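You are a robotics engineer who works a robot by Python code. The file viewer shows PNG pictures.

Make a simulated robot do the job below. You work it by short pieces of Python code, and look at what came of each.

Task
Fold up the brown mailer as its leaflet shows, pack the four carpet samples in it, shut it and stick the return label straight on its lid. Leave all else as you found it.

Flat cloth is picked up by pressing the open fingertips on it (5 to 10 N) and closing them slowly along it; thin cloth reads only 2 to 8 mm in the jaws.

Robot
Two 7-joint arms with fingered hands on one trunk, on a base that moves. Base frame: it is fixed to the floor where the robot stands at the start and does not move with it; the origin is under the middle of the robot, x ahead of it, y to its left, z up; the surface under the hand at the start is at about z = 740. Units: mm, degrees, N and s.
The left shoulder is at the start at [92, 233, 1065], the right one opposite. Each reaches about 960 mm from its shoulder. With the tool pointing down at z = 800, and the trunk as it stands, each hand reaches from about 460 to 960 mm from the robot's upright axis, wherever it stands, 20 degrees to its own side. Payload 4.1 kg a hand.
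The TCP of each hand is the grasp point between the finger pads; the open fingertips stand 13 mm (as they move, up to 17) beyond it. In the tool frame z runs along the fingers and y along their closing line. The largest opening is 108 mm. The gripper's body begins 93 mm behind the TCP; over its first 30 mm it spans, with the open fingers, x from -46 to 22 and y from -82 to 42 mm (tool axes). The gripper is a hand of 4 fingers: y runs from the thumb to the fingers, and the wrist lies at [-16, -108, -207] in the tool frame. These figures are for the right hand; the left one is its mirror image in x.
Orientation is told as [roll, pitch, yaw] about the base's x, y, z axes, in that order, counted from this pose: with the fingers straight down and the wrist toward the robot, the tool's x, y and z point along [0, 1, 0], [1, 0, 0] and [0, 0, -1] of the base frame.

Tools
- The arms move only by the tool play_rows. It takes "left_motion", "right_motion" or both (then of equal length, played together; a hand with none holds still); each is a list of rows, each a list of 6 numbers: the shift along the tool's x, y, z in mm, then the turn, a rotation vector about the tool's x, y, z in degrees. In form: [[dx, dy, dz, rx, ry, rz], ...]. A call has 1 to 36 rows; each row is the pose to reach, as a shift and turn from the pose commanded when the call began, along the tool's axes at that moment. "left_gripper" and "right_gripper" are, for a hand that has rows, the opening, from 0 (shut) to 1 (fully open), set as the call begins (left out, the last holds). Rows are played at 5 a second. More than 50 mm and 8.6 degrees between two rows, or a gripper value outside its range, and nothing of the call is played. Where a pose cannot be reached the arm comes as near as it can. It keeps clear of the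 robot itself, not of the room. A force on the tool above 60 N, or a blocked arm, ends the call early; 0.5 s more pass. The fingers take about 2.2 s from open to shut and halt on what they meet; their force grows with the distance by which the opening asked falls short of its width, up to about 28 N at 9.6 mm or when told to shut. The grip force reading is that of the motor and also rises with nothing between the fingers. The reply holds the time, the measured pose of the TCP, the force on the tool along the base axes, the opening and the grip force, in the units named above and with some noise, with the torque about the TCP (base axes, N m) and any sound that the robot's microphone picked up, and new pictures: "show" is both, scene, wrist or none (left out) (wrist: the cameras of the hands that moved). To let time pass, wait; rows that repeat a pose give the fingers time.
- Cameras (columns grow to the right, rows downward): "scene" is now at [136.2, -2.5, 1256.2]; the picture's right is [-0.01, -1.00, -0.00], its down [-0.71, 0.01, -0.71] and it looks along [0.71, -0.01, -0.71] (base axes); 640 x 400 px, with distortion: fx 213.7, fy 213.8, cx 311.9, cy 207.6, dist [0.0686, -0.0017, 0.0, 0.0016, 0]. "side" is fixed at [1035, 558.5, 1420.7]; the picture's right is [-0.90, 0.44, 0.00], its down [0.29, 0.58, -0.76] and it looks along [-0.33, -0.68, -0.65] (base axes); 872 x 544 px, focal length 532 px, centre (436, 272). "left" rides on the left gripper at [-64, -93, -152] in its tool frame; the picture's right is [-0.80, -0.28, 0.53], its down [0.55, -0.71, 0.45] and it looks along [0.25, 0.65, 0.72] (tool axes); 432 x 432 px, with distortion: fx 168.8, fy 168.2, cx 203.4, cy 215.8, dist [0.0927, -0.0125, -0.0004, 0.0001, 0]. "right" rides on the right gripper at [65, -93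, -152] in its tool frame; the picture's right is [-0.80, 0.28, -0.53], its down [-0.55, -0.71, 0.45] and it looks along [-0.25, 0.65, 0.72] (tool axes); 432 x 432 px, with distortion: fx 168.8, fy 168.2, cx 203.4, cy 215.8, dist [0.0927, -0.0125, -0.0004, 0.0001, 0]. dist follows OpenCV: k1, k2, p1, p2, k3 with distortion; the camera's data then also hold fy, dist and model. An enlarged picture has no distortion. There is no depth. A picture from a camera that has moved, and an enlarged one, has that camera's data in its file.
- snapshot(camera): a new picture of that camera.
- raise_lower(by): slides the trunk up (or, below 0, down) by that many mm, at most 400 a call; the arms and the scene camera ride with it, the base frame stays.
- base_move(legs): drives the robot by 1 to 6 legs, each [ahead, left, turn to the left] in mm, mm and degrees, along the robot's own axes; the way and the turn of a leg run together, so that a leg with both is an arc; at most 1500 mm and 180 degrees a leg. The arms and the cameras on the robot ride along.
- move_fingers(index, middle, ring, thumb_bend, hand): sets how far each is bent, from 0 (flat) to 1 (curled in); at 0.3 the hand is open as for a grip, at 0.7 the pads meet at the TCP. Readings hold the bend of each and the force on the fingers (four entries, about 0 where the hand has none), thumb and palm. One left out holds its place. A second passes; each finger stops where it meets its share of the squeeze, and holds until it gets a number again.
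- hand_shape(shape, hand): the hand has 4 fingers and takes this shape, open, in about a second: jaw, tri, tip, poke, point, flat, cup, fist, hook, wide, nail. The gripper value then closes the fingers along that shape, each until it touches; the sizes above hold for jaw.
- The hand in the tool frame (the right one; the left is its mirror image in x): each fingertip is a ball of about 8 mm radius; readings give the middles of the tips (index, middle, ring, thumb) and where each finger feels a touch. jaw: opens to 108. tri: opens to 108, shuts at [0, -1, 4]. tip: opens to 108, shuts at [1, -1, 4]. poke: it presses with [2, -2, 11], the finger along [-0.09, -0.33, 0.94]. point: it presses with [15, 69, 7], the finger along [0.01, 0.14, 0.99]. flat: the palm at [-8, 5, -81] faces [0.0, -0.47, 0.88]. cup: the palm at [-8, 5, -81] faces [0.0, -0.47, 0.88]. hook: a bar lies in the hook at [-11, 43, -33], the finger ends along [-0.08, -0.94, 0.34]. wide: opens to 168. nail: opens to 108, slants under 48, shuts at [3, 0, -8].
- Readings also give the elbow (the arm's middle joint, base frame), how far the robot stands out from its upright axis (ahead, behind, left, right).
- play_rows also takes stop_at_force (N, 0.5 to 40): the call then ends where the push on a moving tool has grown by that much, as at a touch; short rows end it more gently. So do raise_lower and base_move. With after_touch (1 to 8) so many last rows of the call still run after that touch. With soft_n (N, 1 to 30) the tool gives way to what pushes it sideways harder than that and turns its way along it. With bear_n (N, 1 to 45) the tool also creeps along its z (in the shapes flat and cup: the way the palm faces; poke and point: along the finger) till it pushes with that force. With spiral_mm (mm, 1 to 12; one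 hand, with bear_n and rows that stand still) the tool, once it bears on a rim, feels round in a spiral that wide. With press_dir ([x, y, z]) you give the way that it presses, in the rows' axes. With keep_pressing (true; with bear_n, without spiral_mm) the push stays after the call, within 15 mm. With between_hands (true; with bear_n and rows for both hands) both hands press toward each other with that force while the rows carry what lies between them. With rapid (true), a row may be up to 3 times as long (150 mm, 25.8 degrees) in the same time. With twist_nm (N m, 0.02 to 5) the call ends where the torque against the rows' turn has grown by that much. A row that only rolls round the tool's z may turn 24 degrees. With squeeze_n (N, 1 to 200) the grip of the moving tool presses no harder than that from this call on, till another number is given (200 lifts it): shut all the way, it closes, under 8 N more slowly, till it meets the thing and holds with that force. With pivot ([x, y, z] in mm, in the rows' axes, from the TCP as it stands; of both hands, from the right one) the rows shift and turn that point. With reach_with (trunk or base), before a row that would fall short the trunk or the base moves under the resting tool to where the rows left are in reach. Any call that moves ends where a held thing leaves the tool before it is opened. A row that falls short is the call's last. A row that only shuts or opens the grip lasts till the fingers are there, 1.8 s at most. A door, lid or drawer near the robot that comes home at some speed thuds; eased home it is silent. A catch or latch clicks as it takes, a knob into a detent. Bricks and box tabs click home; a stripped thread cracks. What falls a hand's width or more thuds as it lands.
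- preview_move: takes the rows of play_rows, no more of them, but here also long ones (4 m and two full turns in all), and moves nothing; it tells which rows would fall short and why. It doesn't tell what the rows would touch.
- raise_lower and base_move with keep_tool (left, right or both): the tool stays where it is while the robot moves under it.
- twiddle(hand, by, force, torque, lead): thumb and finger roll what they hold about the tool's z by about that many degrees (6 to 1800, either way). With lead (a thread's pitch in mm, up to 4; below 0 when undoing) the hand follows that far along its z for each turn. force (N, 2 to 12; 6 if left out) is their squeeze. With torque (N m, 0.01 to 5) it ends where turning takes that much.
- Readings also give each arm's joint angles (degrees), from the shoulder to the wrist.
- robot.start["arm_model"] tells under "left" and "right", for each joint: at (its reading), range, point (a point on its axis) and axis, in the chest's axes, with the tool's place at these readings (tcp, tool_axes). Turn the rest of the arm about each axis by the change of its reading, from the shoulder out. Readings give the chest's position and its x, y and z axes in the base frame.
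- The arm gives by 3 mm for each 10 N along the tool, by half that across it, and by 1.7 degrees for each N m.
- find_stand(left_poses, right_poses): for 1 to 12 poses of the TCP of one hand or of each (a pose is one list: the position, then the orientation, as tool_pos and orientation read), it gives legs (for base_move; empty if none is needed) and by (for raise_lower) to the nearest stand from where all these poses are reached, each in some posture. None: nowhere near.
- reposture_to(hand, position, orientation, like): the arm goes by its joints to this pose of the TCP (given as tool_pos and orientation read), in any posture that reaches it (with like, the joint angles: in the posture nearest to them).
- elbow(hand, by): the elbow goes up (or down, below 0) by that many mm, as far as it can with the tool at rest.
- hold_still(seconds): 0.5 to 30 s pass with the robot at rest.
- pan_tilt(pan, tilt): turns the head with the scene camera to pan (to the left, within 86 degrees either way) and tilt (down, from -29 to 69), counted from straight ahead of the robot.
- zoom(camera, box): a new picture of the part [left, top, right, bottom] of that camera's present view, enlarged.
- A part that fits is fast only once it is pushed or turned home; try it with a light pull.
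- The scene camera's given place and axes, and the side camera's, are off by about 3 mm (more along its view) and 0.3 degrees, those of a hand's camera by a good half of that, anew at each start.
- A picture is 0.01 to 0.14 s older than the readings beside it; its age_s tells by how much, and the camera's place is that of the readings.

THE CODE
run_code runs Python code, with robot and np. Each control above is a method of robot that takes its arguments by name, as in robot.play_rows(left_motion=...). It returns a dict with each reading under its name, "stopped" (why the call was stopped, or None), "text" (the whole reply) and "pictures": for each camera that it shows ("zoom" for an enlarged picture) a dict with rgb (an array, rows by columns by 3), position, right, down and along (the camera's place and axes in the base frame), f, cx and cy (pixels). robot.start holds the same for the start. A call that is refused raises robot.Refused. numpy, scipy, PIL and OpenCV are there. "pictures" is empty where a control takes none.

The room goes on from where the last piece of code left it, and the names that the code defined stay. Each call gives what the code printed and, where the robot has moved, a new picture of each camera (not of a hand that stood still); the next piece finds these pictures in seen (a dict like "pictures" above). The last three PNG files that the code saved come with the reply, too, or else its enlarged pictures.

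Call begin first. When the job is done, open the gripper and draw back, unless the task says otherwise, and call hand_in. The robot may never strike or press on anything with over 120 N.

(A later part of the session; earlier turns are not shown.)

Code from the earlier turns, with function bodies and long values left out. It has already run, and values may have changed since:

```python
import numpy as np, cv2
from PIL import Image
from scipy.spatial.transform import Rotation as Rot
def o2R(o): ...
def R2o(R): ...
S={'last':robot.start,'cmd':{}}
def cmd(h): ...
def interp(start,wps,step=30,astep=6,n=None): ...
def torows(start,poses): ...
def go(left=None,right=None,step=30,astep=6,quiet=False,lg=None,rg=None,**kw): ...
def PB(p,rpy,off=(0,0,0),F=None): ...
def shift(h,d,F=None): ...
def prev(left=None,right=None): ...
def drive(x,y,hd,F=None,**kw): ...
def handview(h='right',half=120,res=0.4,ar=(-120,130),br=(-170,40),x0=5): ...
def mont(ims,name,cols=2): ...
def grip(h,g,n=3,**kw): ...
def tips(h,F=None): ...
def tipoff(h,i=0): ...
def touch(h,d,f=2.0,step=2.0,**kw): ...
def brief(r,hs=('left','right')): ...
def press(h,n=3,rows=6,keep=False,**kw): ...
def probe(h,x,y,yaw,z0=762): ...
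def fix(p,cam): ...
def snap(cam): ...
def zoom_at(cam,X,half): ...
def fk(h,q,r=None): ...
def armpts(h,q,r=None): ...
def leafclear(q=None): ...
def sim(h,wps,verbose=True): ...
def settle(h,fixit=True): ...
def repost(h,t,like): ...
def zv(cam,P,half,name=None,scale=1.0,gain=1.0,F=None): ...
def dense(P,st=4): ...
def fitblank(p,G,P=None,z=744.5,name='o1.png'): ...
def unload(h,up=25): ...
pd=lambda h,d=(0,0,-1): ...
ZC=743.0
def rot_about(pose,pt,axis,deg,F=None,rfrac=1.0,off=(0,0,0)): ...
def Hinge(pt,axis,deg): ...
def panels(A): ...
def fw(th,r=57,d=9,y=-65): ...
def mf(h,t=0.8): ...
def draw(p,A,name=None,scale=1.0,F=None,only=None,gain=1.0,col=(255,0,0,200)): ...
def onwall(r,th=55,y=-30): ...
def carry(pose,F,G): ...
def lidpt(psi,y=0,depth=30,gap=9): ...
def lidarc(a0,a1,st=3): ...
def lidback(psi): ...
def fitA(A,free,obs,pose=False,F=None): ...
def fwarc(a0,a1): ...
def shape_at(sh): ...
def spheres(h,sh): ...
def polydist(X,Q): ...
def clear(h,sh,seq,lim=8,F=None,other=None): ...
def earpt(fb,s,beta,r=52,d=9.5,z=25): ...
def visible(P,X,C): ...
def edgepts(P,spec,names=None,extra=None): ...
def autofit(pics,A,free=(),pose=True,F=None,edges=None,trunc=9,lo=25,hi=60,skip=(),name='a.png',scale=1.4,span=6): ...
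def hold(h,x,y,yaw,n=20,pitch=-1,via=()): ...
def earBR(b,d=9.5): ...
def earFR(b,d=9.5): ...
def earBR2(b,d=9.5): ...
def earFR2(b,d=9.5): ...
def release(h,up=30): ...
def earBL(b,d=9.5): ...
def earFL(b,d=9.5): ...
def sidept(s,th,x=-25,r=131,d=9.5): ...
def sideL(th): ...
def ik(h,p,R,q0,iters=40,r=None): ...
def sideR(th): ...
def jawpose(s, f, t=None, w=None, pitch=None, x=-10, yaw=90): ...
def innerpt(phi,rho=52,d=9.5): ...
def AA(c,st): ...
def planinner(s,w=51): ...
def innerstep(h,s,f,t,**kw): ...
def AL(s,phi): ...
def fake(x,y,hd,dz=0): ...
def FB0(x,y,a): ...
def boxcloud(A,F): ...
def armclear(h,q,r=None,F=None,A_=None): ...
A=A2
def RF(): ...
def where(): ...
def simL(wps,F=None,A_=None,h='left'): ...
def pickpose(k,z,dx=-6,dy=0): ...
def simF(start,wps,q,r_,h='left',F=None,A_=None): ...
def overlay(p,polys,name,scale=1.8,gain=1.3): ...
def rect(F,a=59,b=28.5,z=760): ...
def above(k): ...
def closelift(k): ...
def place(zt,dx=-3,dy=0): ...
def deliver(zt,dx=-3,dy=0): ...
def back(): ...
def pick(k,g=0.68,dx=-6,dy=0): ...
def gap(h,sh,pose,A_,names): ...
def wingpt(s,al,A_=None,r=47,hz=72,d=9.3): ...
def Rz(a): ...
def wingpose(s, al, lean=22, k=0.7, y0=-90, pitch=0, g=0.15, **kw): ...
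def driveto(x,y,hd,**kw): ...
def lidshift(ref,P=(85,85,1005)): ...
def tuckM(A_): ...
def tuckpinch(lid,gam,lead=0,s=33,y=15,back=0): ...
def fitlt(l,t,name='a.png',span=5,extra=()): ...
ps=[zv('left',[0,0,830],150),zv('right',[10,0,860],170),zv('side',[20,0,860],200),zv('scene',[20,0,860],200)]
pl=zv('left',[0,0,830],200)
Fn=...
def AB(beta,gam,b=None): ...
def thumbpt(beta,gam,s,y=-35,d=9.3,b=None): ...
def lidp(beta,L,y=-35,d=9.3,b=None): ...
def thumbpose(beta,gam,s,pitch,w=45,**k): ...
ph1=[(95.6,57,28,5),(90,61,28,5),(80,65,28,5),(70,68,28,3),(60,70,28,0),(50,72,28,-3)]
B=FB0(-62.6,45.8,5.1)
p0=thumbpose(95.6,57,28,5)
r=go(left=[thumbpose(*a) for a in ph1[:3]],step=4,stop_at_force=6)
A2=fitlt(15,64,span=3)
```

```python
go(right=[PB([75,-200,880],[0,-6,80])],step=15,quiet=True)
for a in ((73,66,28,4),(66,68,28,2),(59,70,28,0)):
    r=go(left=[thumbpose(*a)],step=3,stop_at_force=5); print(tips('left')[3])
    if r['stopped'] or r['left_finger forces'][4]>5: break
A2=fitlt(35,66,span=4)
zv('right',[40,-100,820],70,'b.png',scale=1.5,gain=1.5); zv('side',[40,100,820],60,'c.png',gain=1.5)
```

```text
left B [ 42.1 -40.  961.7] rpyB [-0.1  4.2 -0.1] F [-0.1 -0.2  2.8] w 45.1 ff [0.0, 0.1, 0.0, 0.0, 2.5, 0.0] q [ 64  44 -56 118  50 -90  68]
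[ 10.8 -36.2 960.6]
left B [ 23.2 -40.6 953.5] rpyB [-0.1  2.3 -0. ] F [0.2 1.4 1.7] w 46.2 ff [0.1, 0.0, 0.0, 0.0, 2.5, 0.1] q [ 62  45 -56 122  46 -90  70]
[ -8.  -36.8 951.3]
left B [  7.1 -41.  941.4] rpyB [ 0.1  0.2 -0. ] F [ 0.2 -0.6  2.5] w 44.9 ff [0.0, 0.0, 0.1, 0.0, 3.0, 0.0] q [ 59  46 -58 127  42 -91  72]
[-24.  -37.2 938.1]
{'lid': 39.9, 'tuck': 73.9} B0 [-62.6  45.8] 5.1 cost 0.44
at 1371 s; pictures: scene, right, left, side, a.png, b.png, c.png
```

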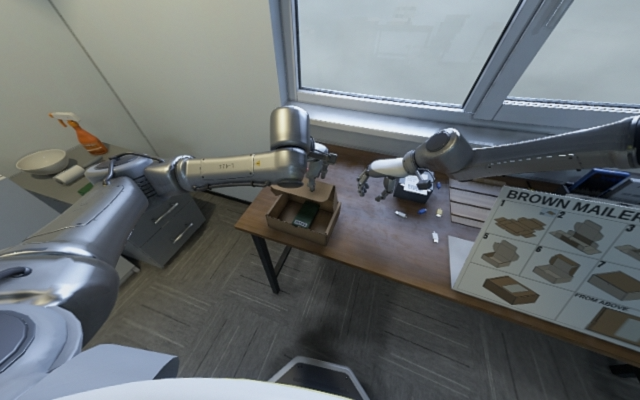

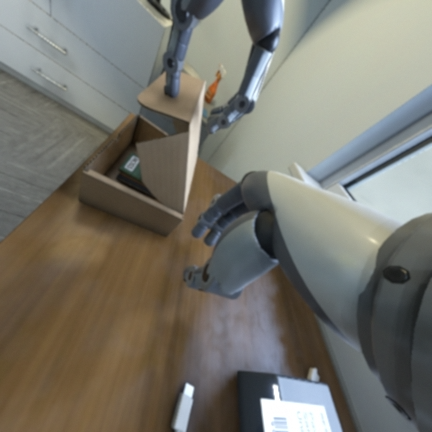

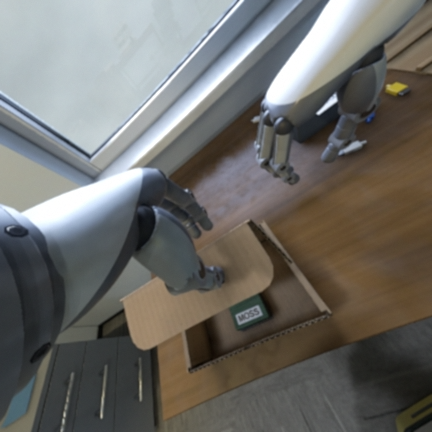

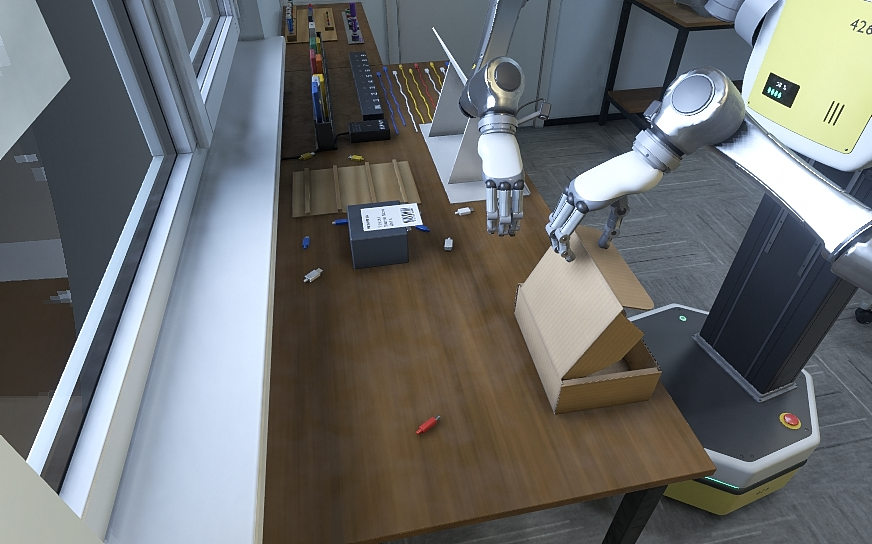

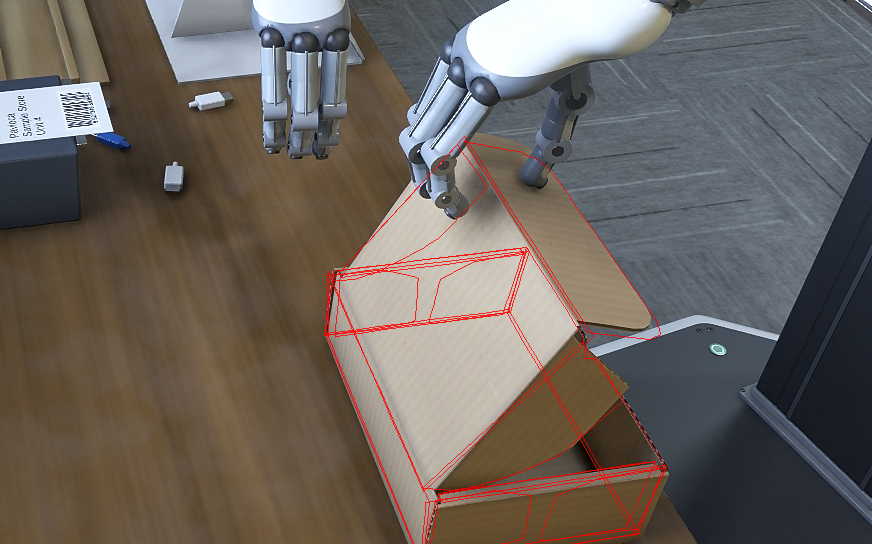

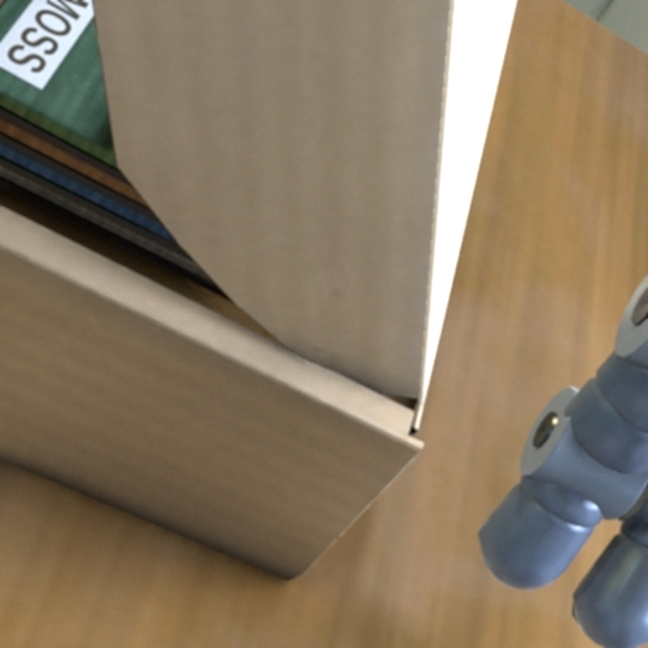

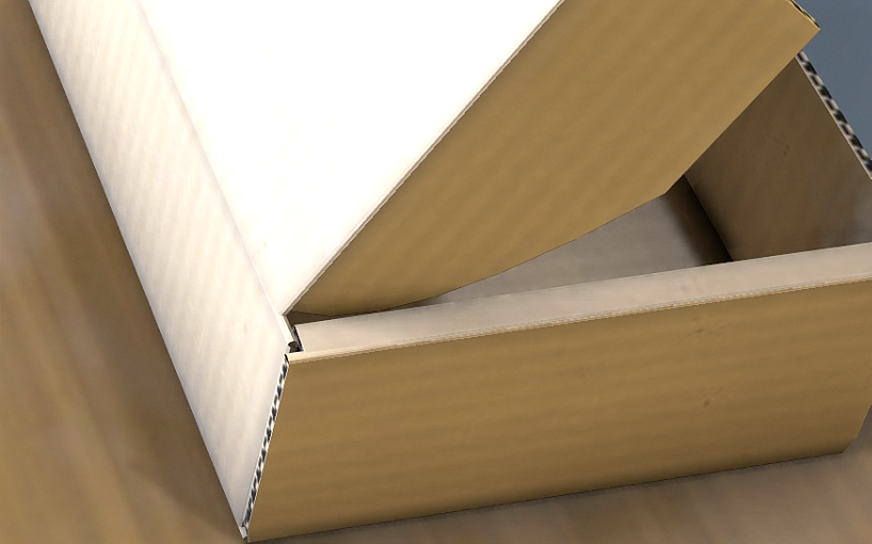

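```python
for a in ((54,71,28,-2),(48,72,28,-4)):
    r=go(left=[thumbpose(*a)],step=3,stop_at_force=5); print(tips('left')[3])
    if r['stopped'] or r['left_finger forces'][4]>5.5: break
p=zv('side',[20,0,860],170); pr=zv('right',[20,-50,860],150)
A2,Fn=autofit([p,pr],{**A,'lid':48,'tuck':70,'wR':87},free=('b','lid','tuck'),pose=True,name='a.png',scale=1.0,span=2)
zv('right',[40,-100,820],70,'b.png',scale=1.5,gain=1.5); zv('scene',[0,-60,850],110,'c.png',gain=1.5,scale=1.4)
```

```text
left B [ -4.5 -40.5 933.5] rpyB [-0.3 -1.8 -0.1] F [-0.4 -0.8  2.8] w 45.3 ff [0.1, 0.0, 0.1, 0.1, 2.5, 0.0] q [ 58  47 -59 129  38 -90  74]
[-35.4 -36.7 929.1]
left B [-15.2 -39.9 923.6] rpyB [ 0.  -3.6  0.1] F [-0.7 -0.7  1.4] w 46.4 ff [0.5, 0.5, 0.0, 0.1, 2.3, 0.0] q [ 55  47 -60 132  33 -90  75]
  >> ["stopped in row 6 (left hand): the force on the tool changed by as much as was asked; the commanded pose now lies on the row's line, as far along as the tool got"]
[-47.6 -37.  918.4]
{'b': 87.7, 'lid': 39.2, 'tuck': 72.3} B0 [-64.6  44.2] 4.9 cost 0.44
at 1374 s; pictures: scene, left, side, a.png, b.png, c.png
```

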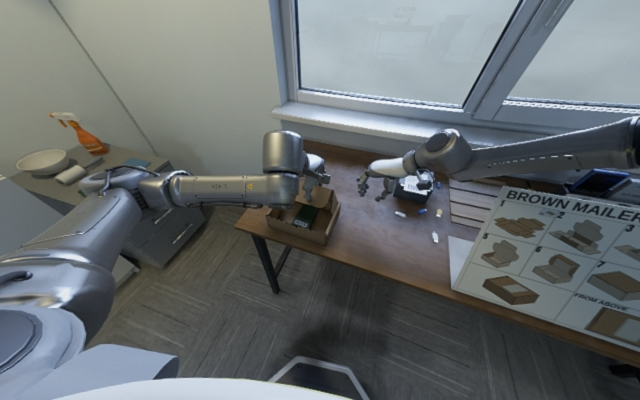

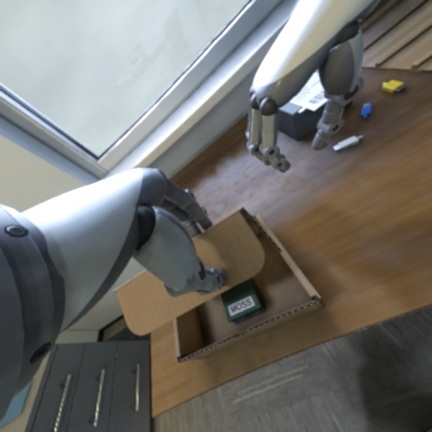

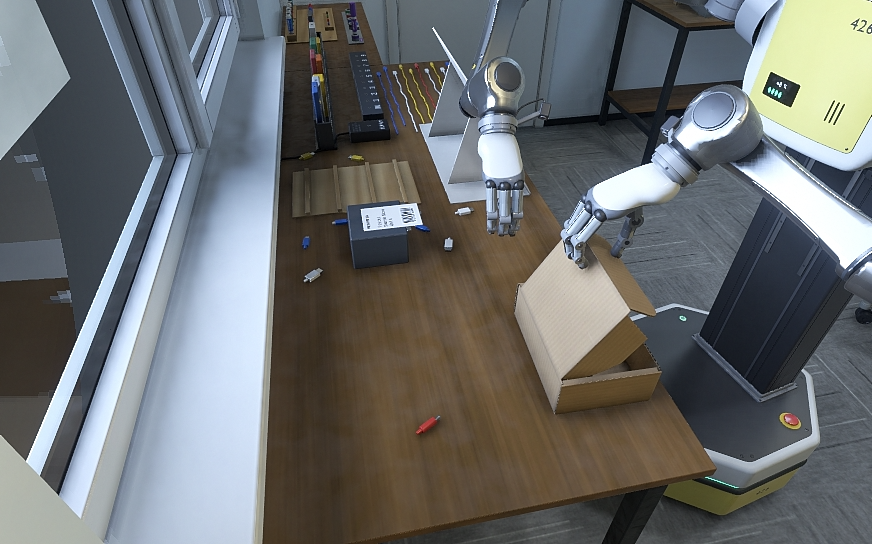

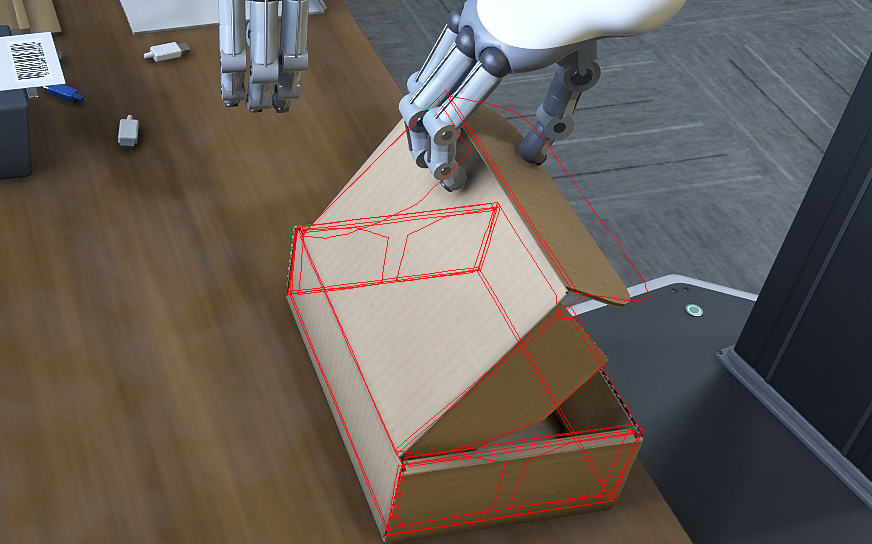

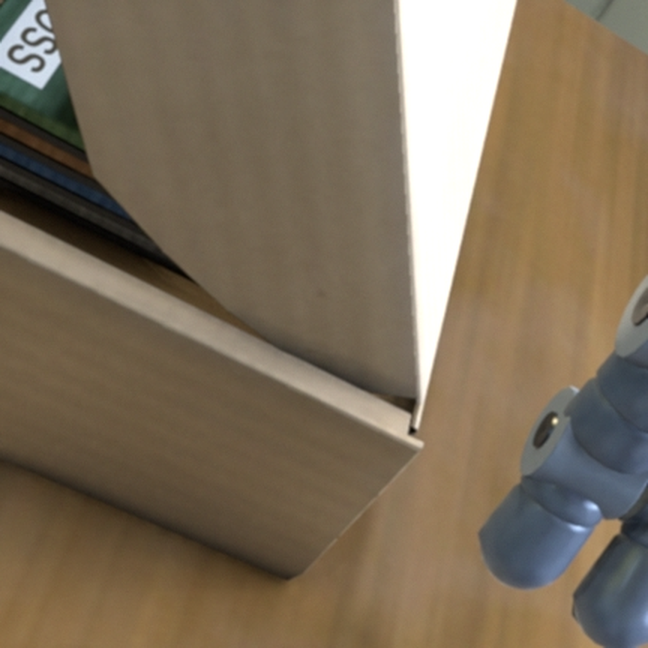

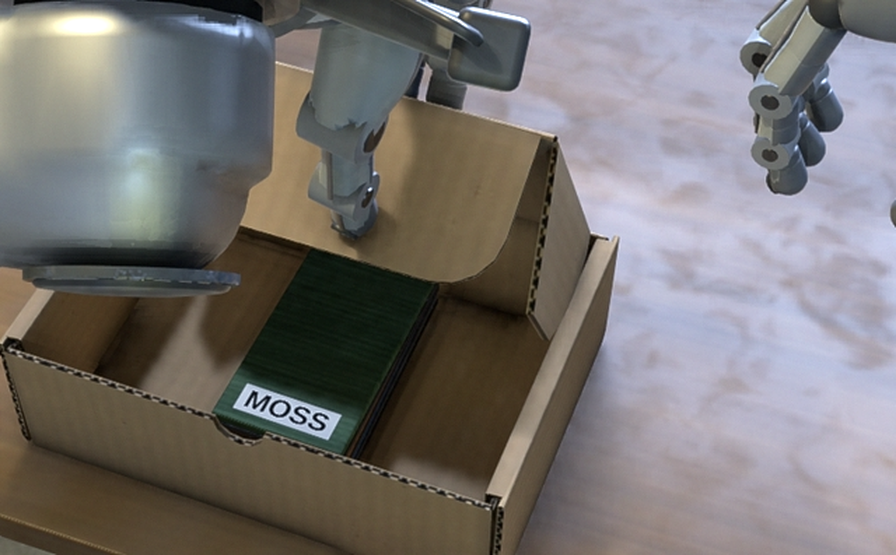

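```python
def hinge(b=None):
    Ml,_=tuckM(AB(0,0,b)); return (Ml@np.array([142,0,ZC,1]))[:3]
H=hinge(); print(H)
c0=cmd('left')
def about(pose,deg,H=H):
    Rr=Rot.from_rotvec(B.R@np.array([0,-1,0])*np.radians(deg)).as_matrix(); O=B.w(H); return (O+Rr@(pose[0]-O),Rr@pose[1])
print(B.l(about(c0,17)[0]),R2o(B.R.T@about(c0,17)[1]))
for d in (6,12,17):
    r=go(left=[about(c0,d)],step=3,astep=2,stop_at_force=7); print(tips('left')[[1,3]].tolist())
    if r['stopped']: break
zv('side',[0,0,840],150,'a.png'); zv('right',[0,-80,840],110,'b.png',scale=1.5,gain=1.5); zv('scene',[0,-60,830],110,'c.png',gain=1.5,scale=1.4)
```

```text
[ 80.6   0.  810.7]
[-44.1 -39.9 890.6] [ -0.  -20.6   0.1]
left B [-25.4 -39.8 911.9] rpyB [-0.4 -9.7  0.1] F [-0.9 -0.5  3.3] w 46.0 ff [1.1, 1.1, 0.1, 0.0, 2.5, 0.0] q [ 51  48 -63 135  22 -88  77]
[[5.810057716988607, -29.56078063655399, 912.896277330716], [-55.5496419255746, -36.76142827181403, 903.3690566758105]]
left B [-35.6 -39.7 900.9] rpyB [ -0.4 -15.2   0.1] F [-1.1 -0.9  3.5] w 45.6 ff [0.9, 1.4, 0.0, 0.0, 2.7, 0.0] q [ 46  48 -65 136  10 -86  78]
[[-4.648514181139577, -29.456948360371765, 904.879957393993], [-63.83808743205949, -37.14891009394097, 890.5078266172679]]
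left B [-42.  -38.9 889. ] rpyB [ -0.2 -20.7   0.3] F [-0.6 -0.2  1.2] w 46.5 ff [0.8, 1.3, 0.0, 0.1, 2.1, 0.0] q [ 42  47 -68 136  -1 -84  79]
[[-12.569544141315799, -30.28147942800389, 895.5187578755698], [-70.27790021373075, -36.179845312836754, 874.898017847433]]
at 1379 s; pictures: scene, left, side, a.png, b.png, c.png
```

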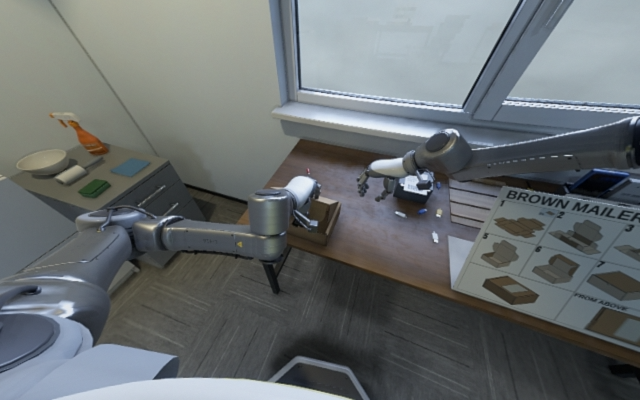

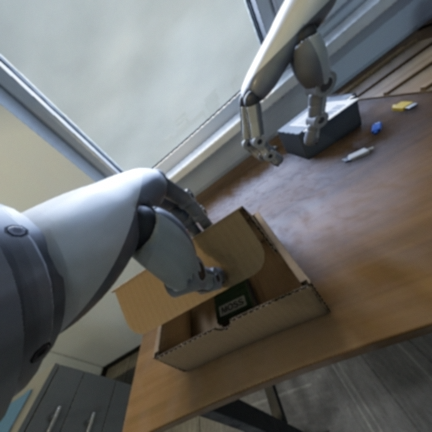

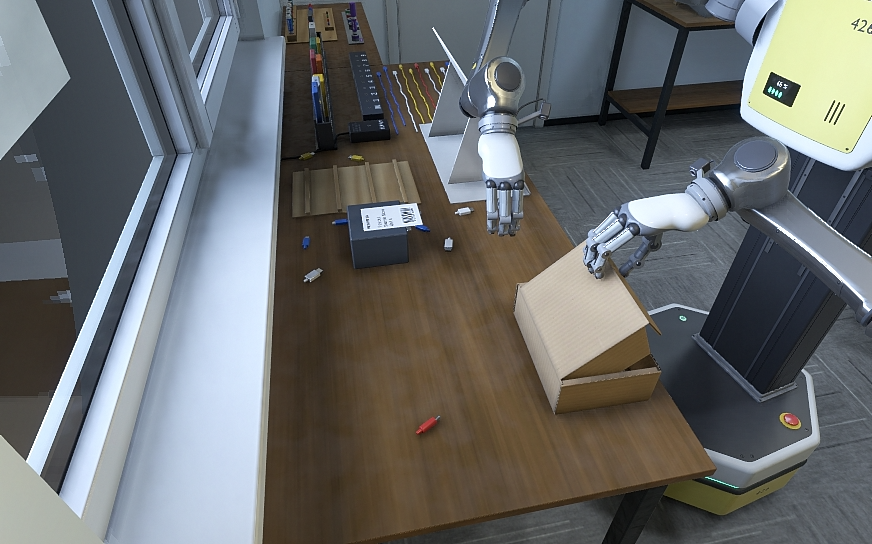

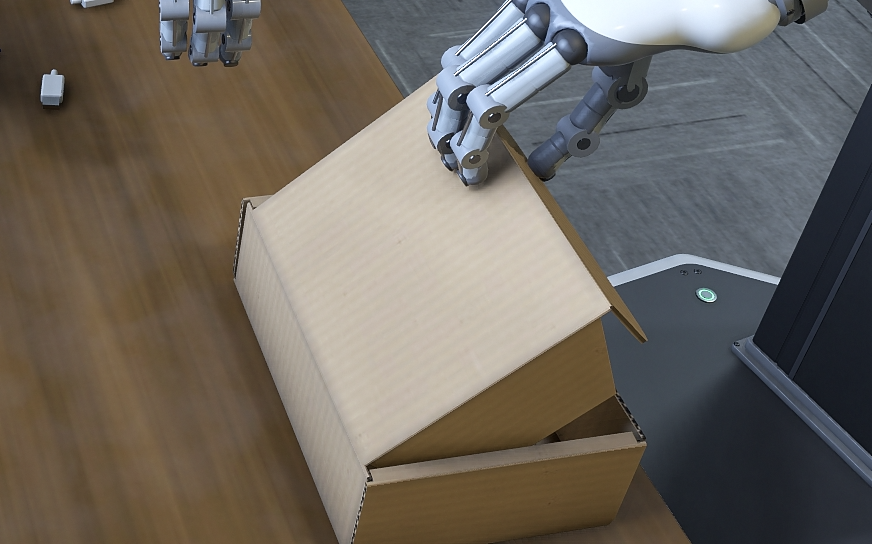

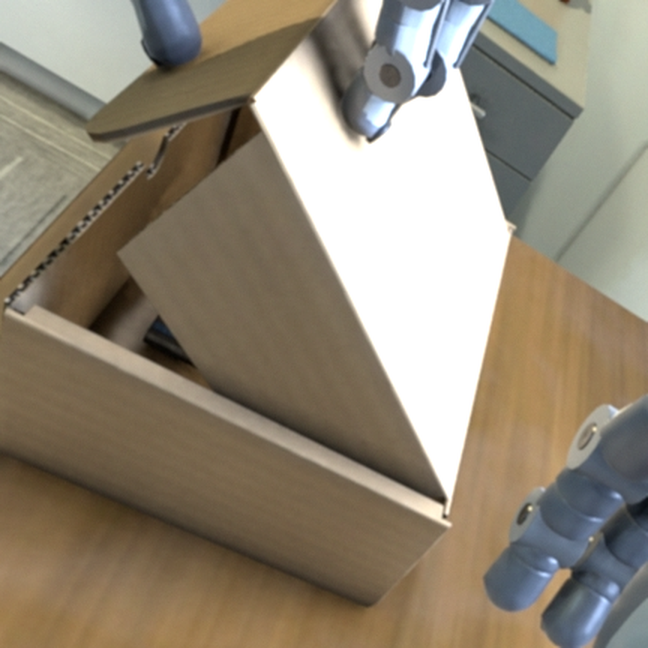

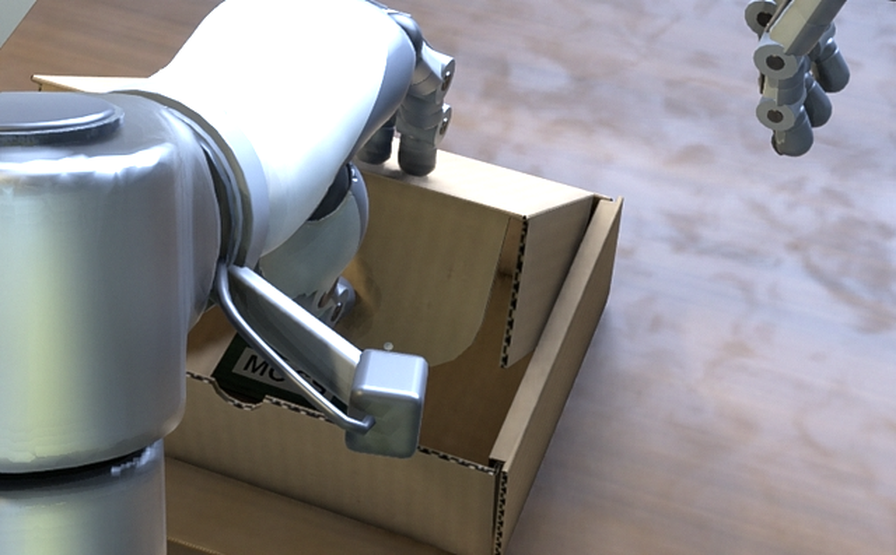

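```python
Ac=AB(38,78); Ac.update(wL=89,wR=89)
def backpose(x,z=779,y=5):
    R=B.R@Rz(82)@o2R([14,0,0]); return (B.w([x,y,z])-R@np.array([9,52.5,3.8]),R)
wr=[backpose(120,870,-60),backpose(110,830),backpose(100),backpose(88)]
simL(wr,h='right',A_=Ac); print(prev(right=wr)[:100])
clear('right',('jaw',0.83),[(p,Ac) for p in interp(cmd('right'),wr,10,10)],lim=10,other=(('jaw',0.42),))
go(right=wr[:3],rg=0.83,step=15); settle('right')
r=go(right=[wr[3]],step=3); settle('right'); print(tips('right'),leafclear())
zv('right',[80,-45,780],80,'b.png',scale=1.6,gain=1.5); zv('side',[80,-40,780],80,'a.png')
```

```text
simL q [  83   22 -117   51  -10   39  113] err 0.6 {'leaf': (161, 226), 'box': (136, 96), 'disp': (159, 231)}
every row is in reach
right fingertips at the last pose, as now bent (base frame): [[643.0, 95.0, 77
  clear: b/i1:10@25, b/i2:4@25, b/i3:3@25, b/t2:2@25, b/t3:2@25, eBR/t2:1@25, eBR/t3:1@25, iR/t2:9@25, iR/t3:9@25, lid/i1:10@25, lid/i2:5@25, lid/i3:9@25, lid/t2:1@25, lid/t3:5@25, sR/t2:6@25, sR/t3:5@25, wR/t2:1@25, wR/t3:7@25
right B [102.7 -45.8 776.9] rpyB [14.2  0.  82.2] F [-0.4  0.6 -0.2] w 92.4 ff [0.0, 0.1, 0.0, 0.0, 0.0, 0.1] q [  83   20 -117   47   -9   42  113]
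right B [ 90.  -49.5 779.8] rpyB [14.2  0.  82.2] F [-1.1 -0.1 -0.8] w 92.4 ff [0.1, 0.0, 0.1, 0.0, 0.0, 0.1] q [  84   23 -117   52  -11   38  114]
[[ 88.5   4.7 778.4]
 [106.7   2.4 773.2]
 [125.1   1.4 774.5]
 [ 88.6 -99.8 775.2]] 174
at 1389 s; pictures: scene, right, side, b.png, a.png
```

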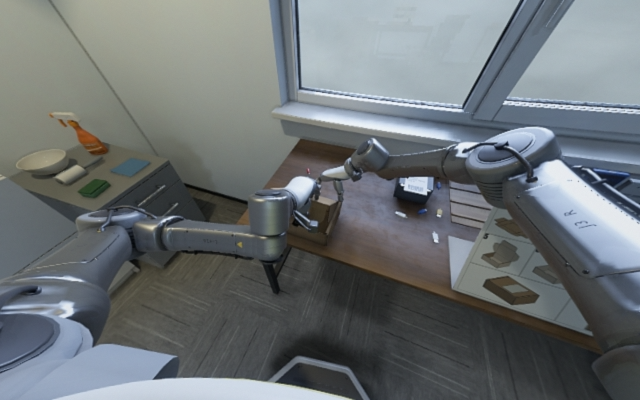

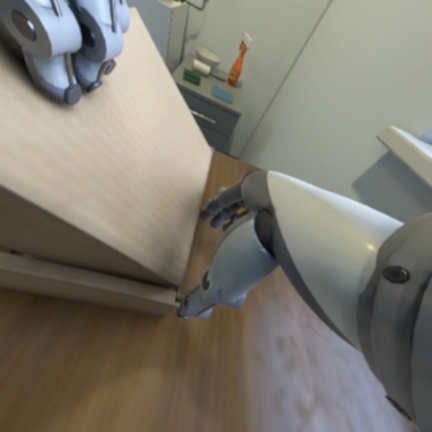

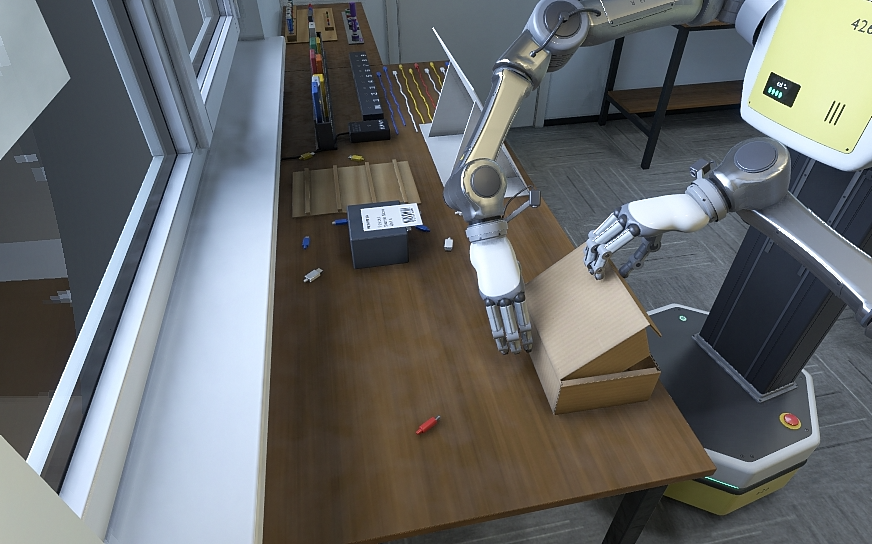

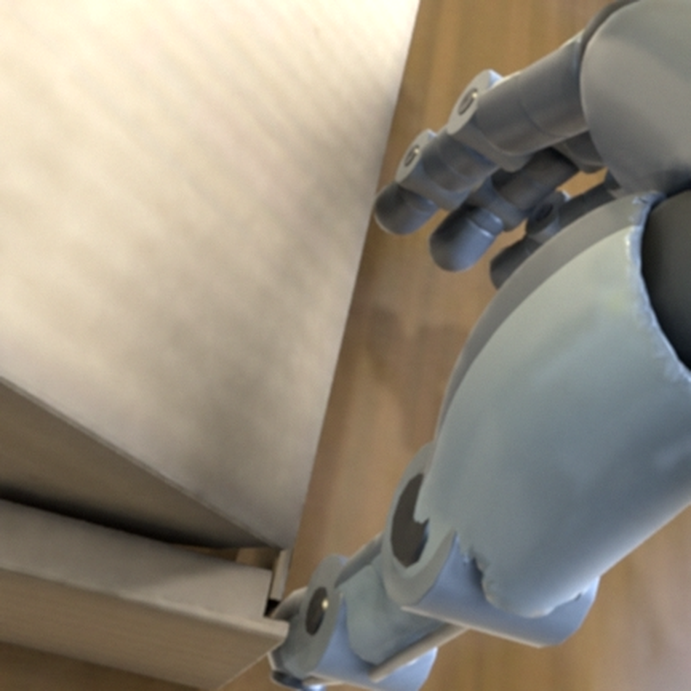

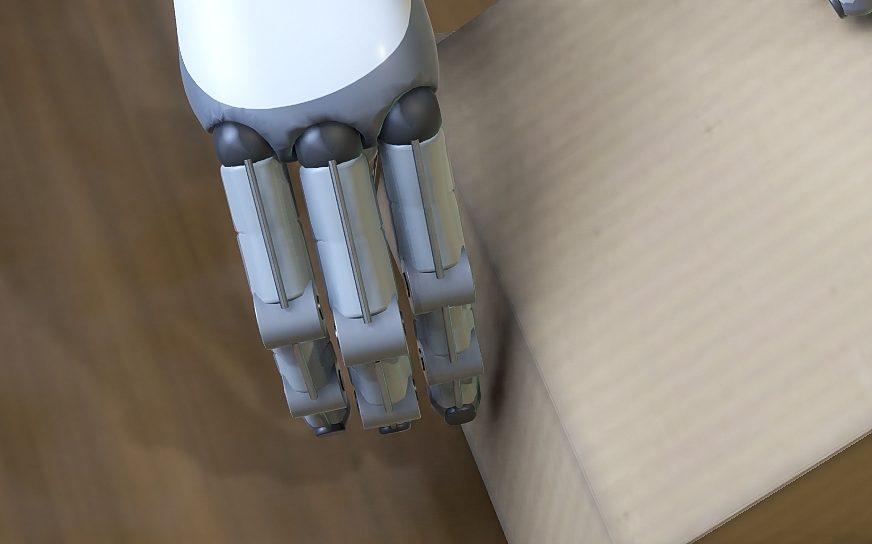

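```python
r=go(right=[shift('right',[-1.5,6,0])]*2,step=2); print(tips('right')[[0,3]])
pl=zv('left',[-50,-40,840],90); pS2=zv('side',[-40,40,850],100)
A2,_=autofit([pl,pS2],Ac,free=('b','lid','tuck'),pose=False,name='b.png',scale=1.8,span=2,lo=15,hi=40); draw(pS2,A2,'a.png',1.0,gain=1.3)
```

```text
right B [ 89.  -43.1 781.8] rpyB [13.9 -0.3 81.7] F [-0.8 -0.5 -0.5] w 92.4 ff [0.0, 0.0, 0.1, 0.0, 0.0, 0.0] q [  84   22 -117   52  -11   37  114]
[[ 86.6   9.1 779.6]
 [ 86.9 -95.3 776.4]]
{'b': 84.4, 'lid': 56.9, 'tuck': 81.2} B0 [-62.6  45.8] 5.1 cost 0.46
at 1390 s; pictures: scene, right, side, b.png, a.png
```

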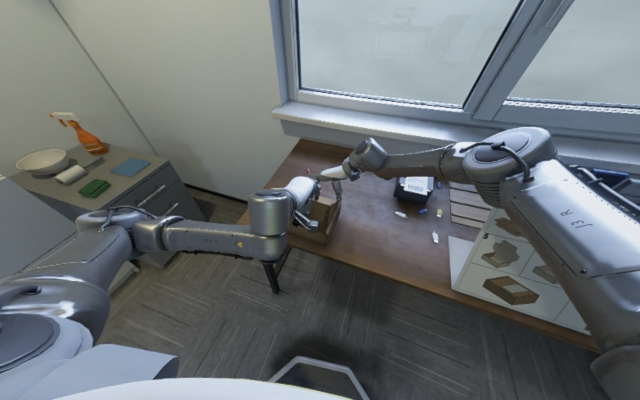

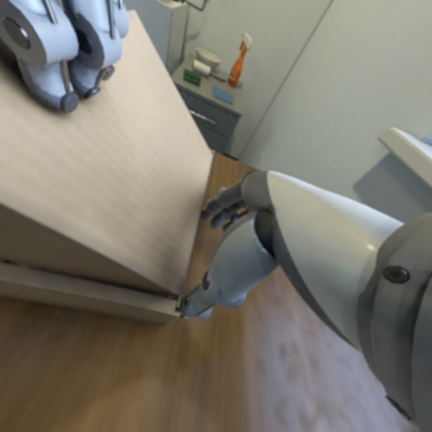

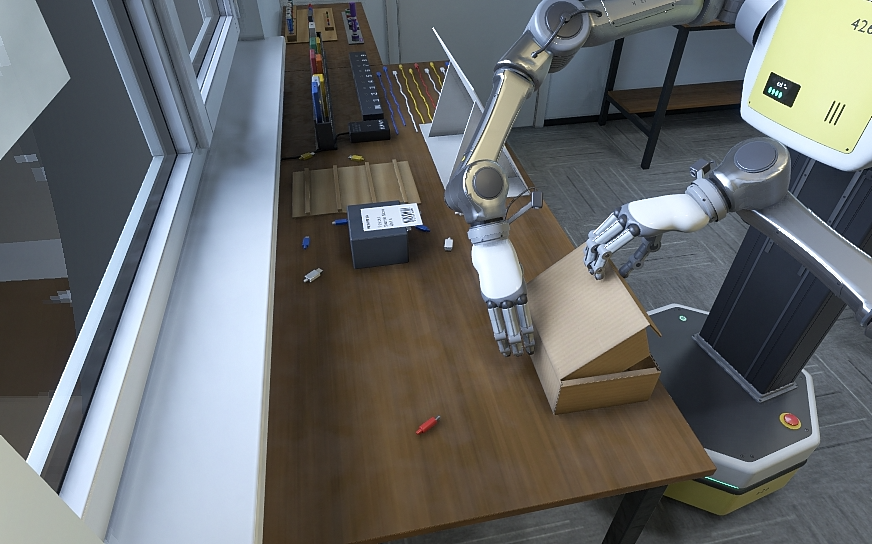

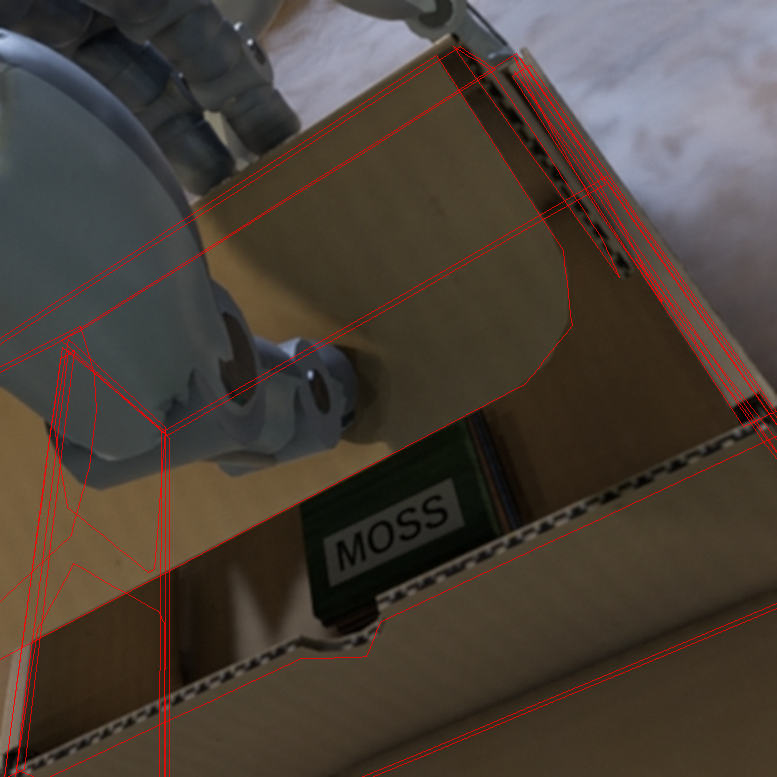

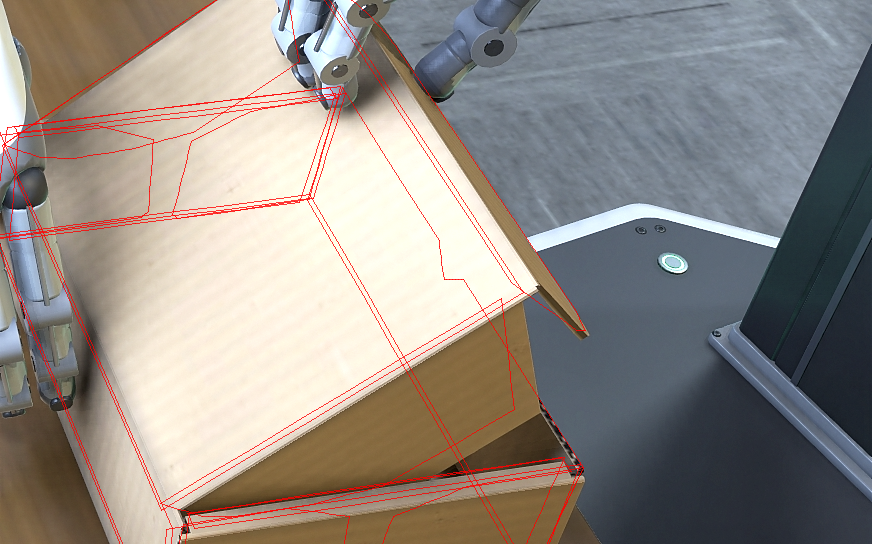

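```python
print(A); print(Ac)
print(tips('left'), mf('left'))
brief(S['last'])
p1=zv('side',[-20,0,840],150,'a.png',scale=1.0)
pl=snap('left'); Image.fromarray(pl['rgb']).resize((864,864),Image.LANCZOS).save('b.png')
ps=zv('scene',[-20,0,830],170,'c.png')
```

```text
{'f': 88, 'b': 84.4, 'eBR': 94, 'eFR': 93, 'eBL': np.float64(90.22418189531001), 'eFL': np.float64(90.61509297846113), 'sL': np.float64(91.57794071715152), 'tL': 90, 'iL': 90, 'sR': np.float64(90.85140088789082), 'tR': 90, 'iR': 90, 'lid': 0, 'wL': 86, 'wR': 79, 'tuck': 58}
{'f': 88, 'b': 84.4, 'eBR': 94, 'eFR': 93, 'eBL': np.float64(90.22418189531001), 'eFL': np.float64(90.61509297846113), 'sL': np.float64(91.57794071715152), 'tL': 90, 'iL': 90, 'sR': np.float64(90.85140088789082), 'tR': 90, 'iR': 90, 'lid': 57.599999999999994, 'wL': 89, 'wR': 89, 'tuck': 78}
[[-15.8 -48.4 896.8]
 [-14.9 -29.4 897. ]
 [-15.7 -12.3 900.1]
 [-70.6 -37.5 877. ]] [-1.2 -0.3  1.6]
left B [-44.  -39.9 890.3] rpyB [ -0.2 -20.6   0.3] F [-0.7  0.2  2. ] w 44.1 ff [0.2, 0.0, 0.1, 0.0, 1.9, 0.0] q [ 42  47 -68 136  -1 -84  79]
right B [ 88.9 -43.3 781.7] rpyB [13.9 -0.3 81.6] F [-0.2  0.6 -0.3] w 92.4 ff [0.0, 0.0, 0.0, 0.1, 0.1, 0.1] q [  84   22 -116   53  -11   37  114]
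at 1390 s; pictures: scene, side, a.png, b.png, c.png
```

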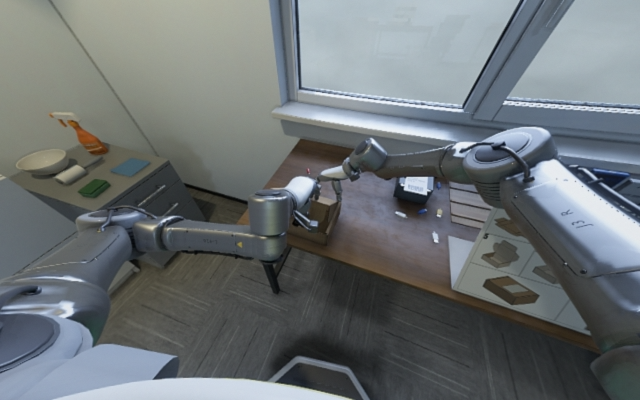

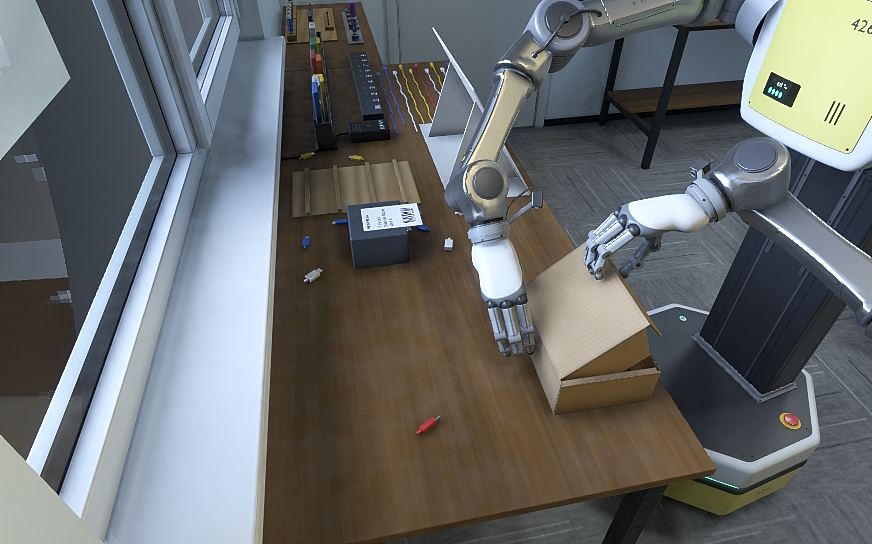

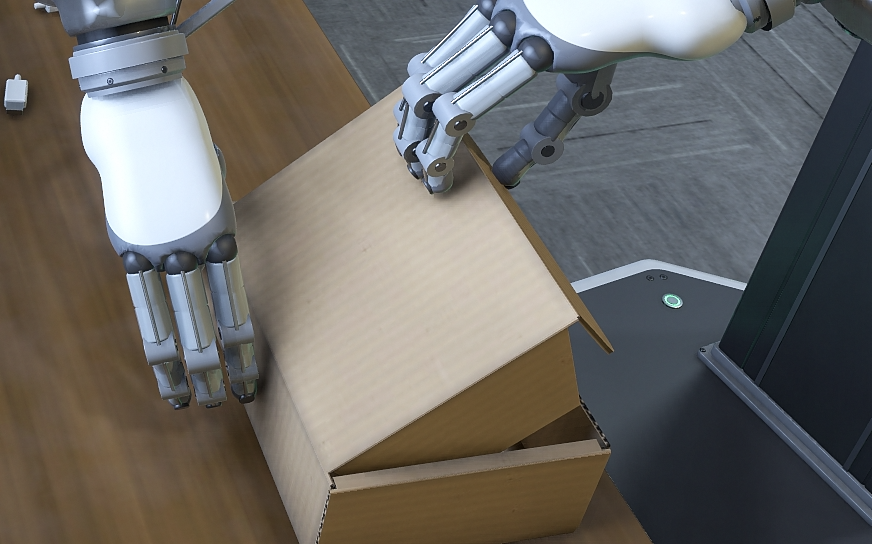

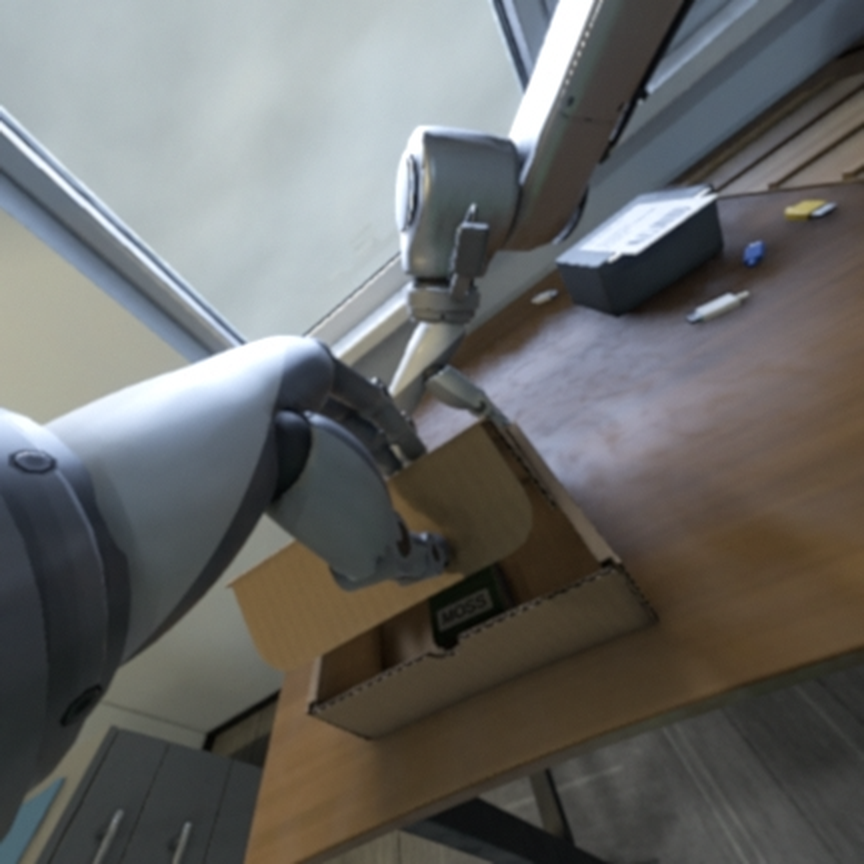

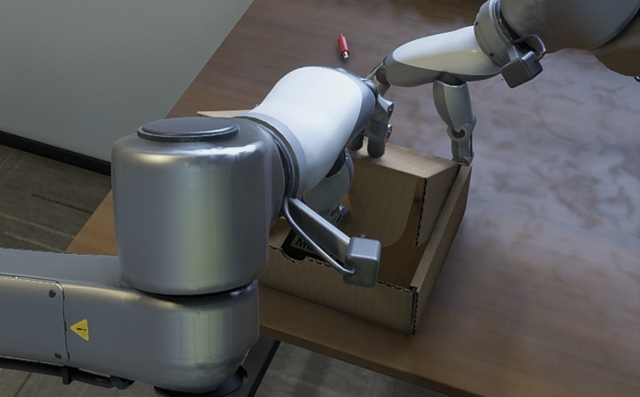

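```python
from scipy.optimize import brentq, fsolve
def state():
    T=tips('left')
    f=T[1]; t=T[3]
    be,L=fsolve(lambda v:(lidp(v[0],v[1])-f)[[0,2]],[35,18])
    ga,s=fsolve(lambda v:(thumbpt(be,v[0],v[1])-t)[[0,2]],[85,42])
    return np.round([be,L,ga,s],1)
print(state())
def corner(be,ga,L=19,s=43):
    f=lidp(be,L); t=thumbpt(be,ga,s); d=f-t
    dist=np.hypot(d[0],d[2]); pitch=-np.degrees(np.arctan2(d[2],d[0]))
    w=dist-15.4
    return PB(t,[0,pitch-1.0,0],off=(3.5,-(w/2+7.7),2.8)),w,pitch
def tiptuck(be,ga,b=None):
    Ml,Mt=tuckM(AB(be,ga,b)); return (Mt@np.array([347,0,ZC-1.3,1]))[:3]
for be,ga in [(38,81),(35,88),(32,94),(28,97),(24,97),(20,97),(18,97)]:
    P_,w,pi=corner(be,ga); print(be,ga,B.l(P_[0]).round(1),round(w,1),round(pi,1),'tip',tiptuck(be,ga).round(1),'thumb',thumbpt(be,ga,43).round(1))
print(prev(left=[corner(be,ga)[0] for be,ga in [(35,88),(32,94),(28,97),(24,97),(20,97),(18,97)]]))
```

```text
[38.  15.6 80.8 42.7]
38 81 [-42.4 -38.5 889.1] 45.8 -17.2 tip [-78.3   0.  858.7] thumb [-70.6 -35.  876.8]
35 88 [-45.  -38.5 880.2] 44.5 -25.2 tip [-75.1   0.  845.3] thumb [-70.6 -35.  864.5]
32 94 [-47.  -38.5 871.9] 43.2 -32.4 tip [-71.3   0.  833.7] thumb [-69.9 -35.  853.4]
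28 97 [-50.1 -38.5 862.1] 42.5 -38.6 tip [-69.6   0.  821.8] thumb [-70.6 -35.  841.5]
24 97 [-53.4 -38.5 852.8] 42.5 -42.6 tip [-70.    0.  811.3] thumb [-72.4 -35.  830.8]
20 97 [-56.  -38.5 843.4] 42.5 -46.6 tip [-69.7   0.  800.8] thumb [-73.4 -35.  820.1]
18 97 [-57.  -38.5 838.6] 42.5 -48.6 tip [-69.2   0.  795.5] thumb [-73.7 -35.  814.7]
every row is in reach
left fingertips at the last pose, as now bent (base frame): [[524.0, 101.0, 857.0], [529.0, 119.0, 857.0], [532.0, 136.0, 860.0], [489.0, 123.0, 812.0]]
at 1390 s; pictures: scene, side
```

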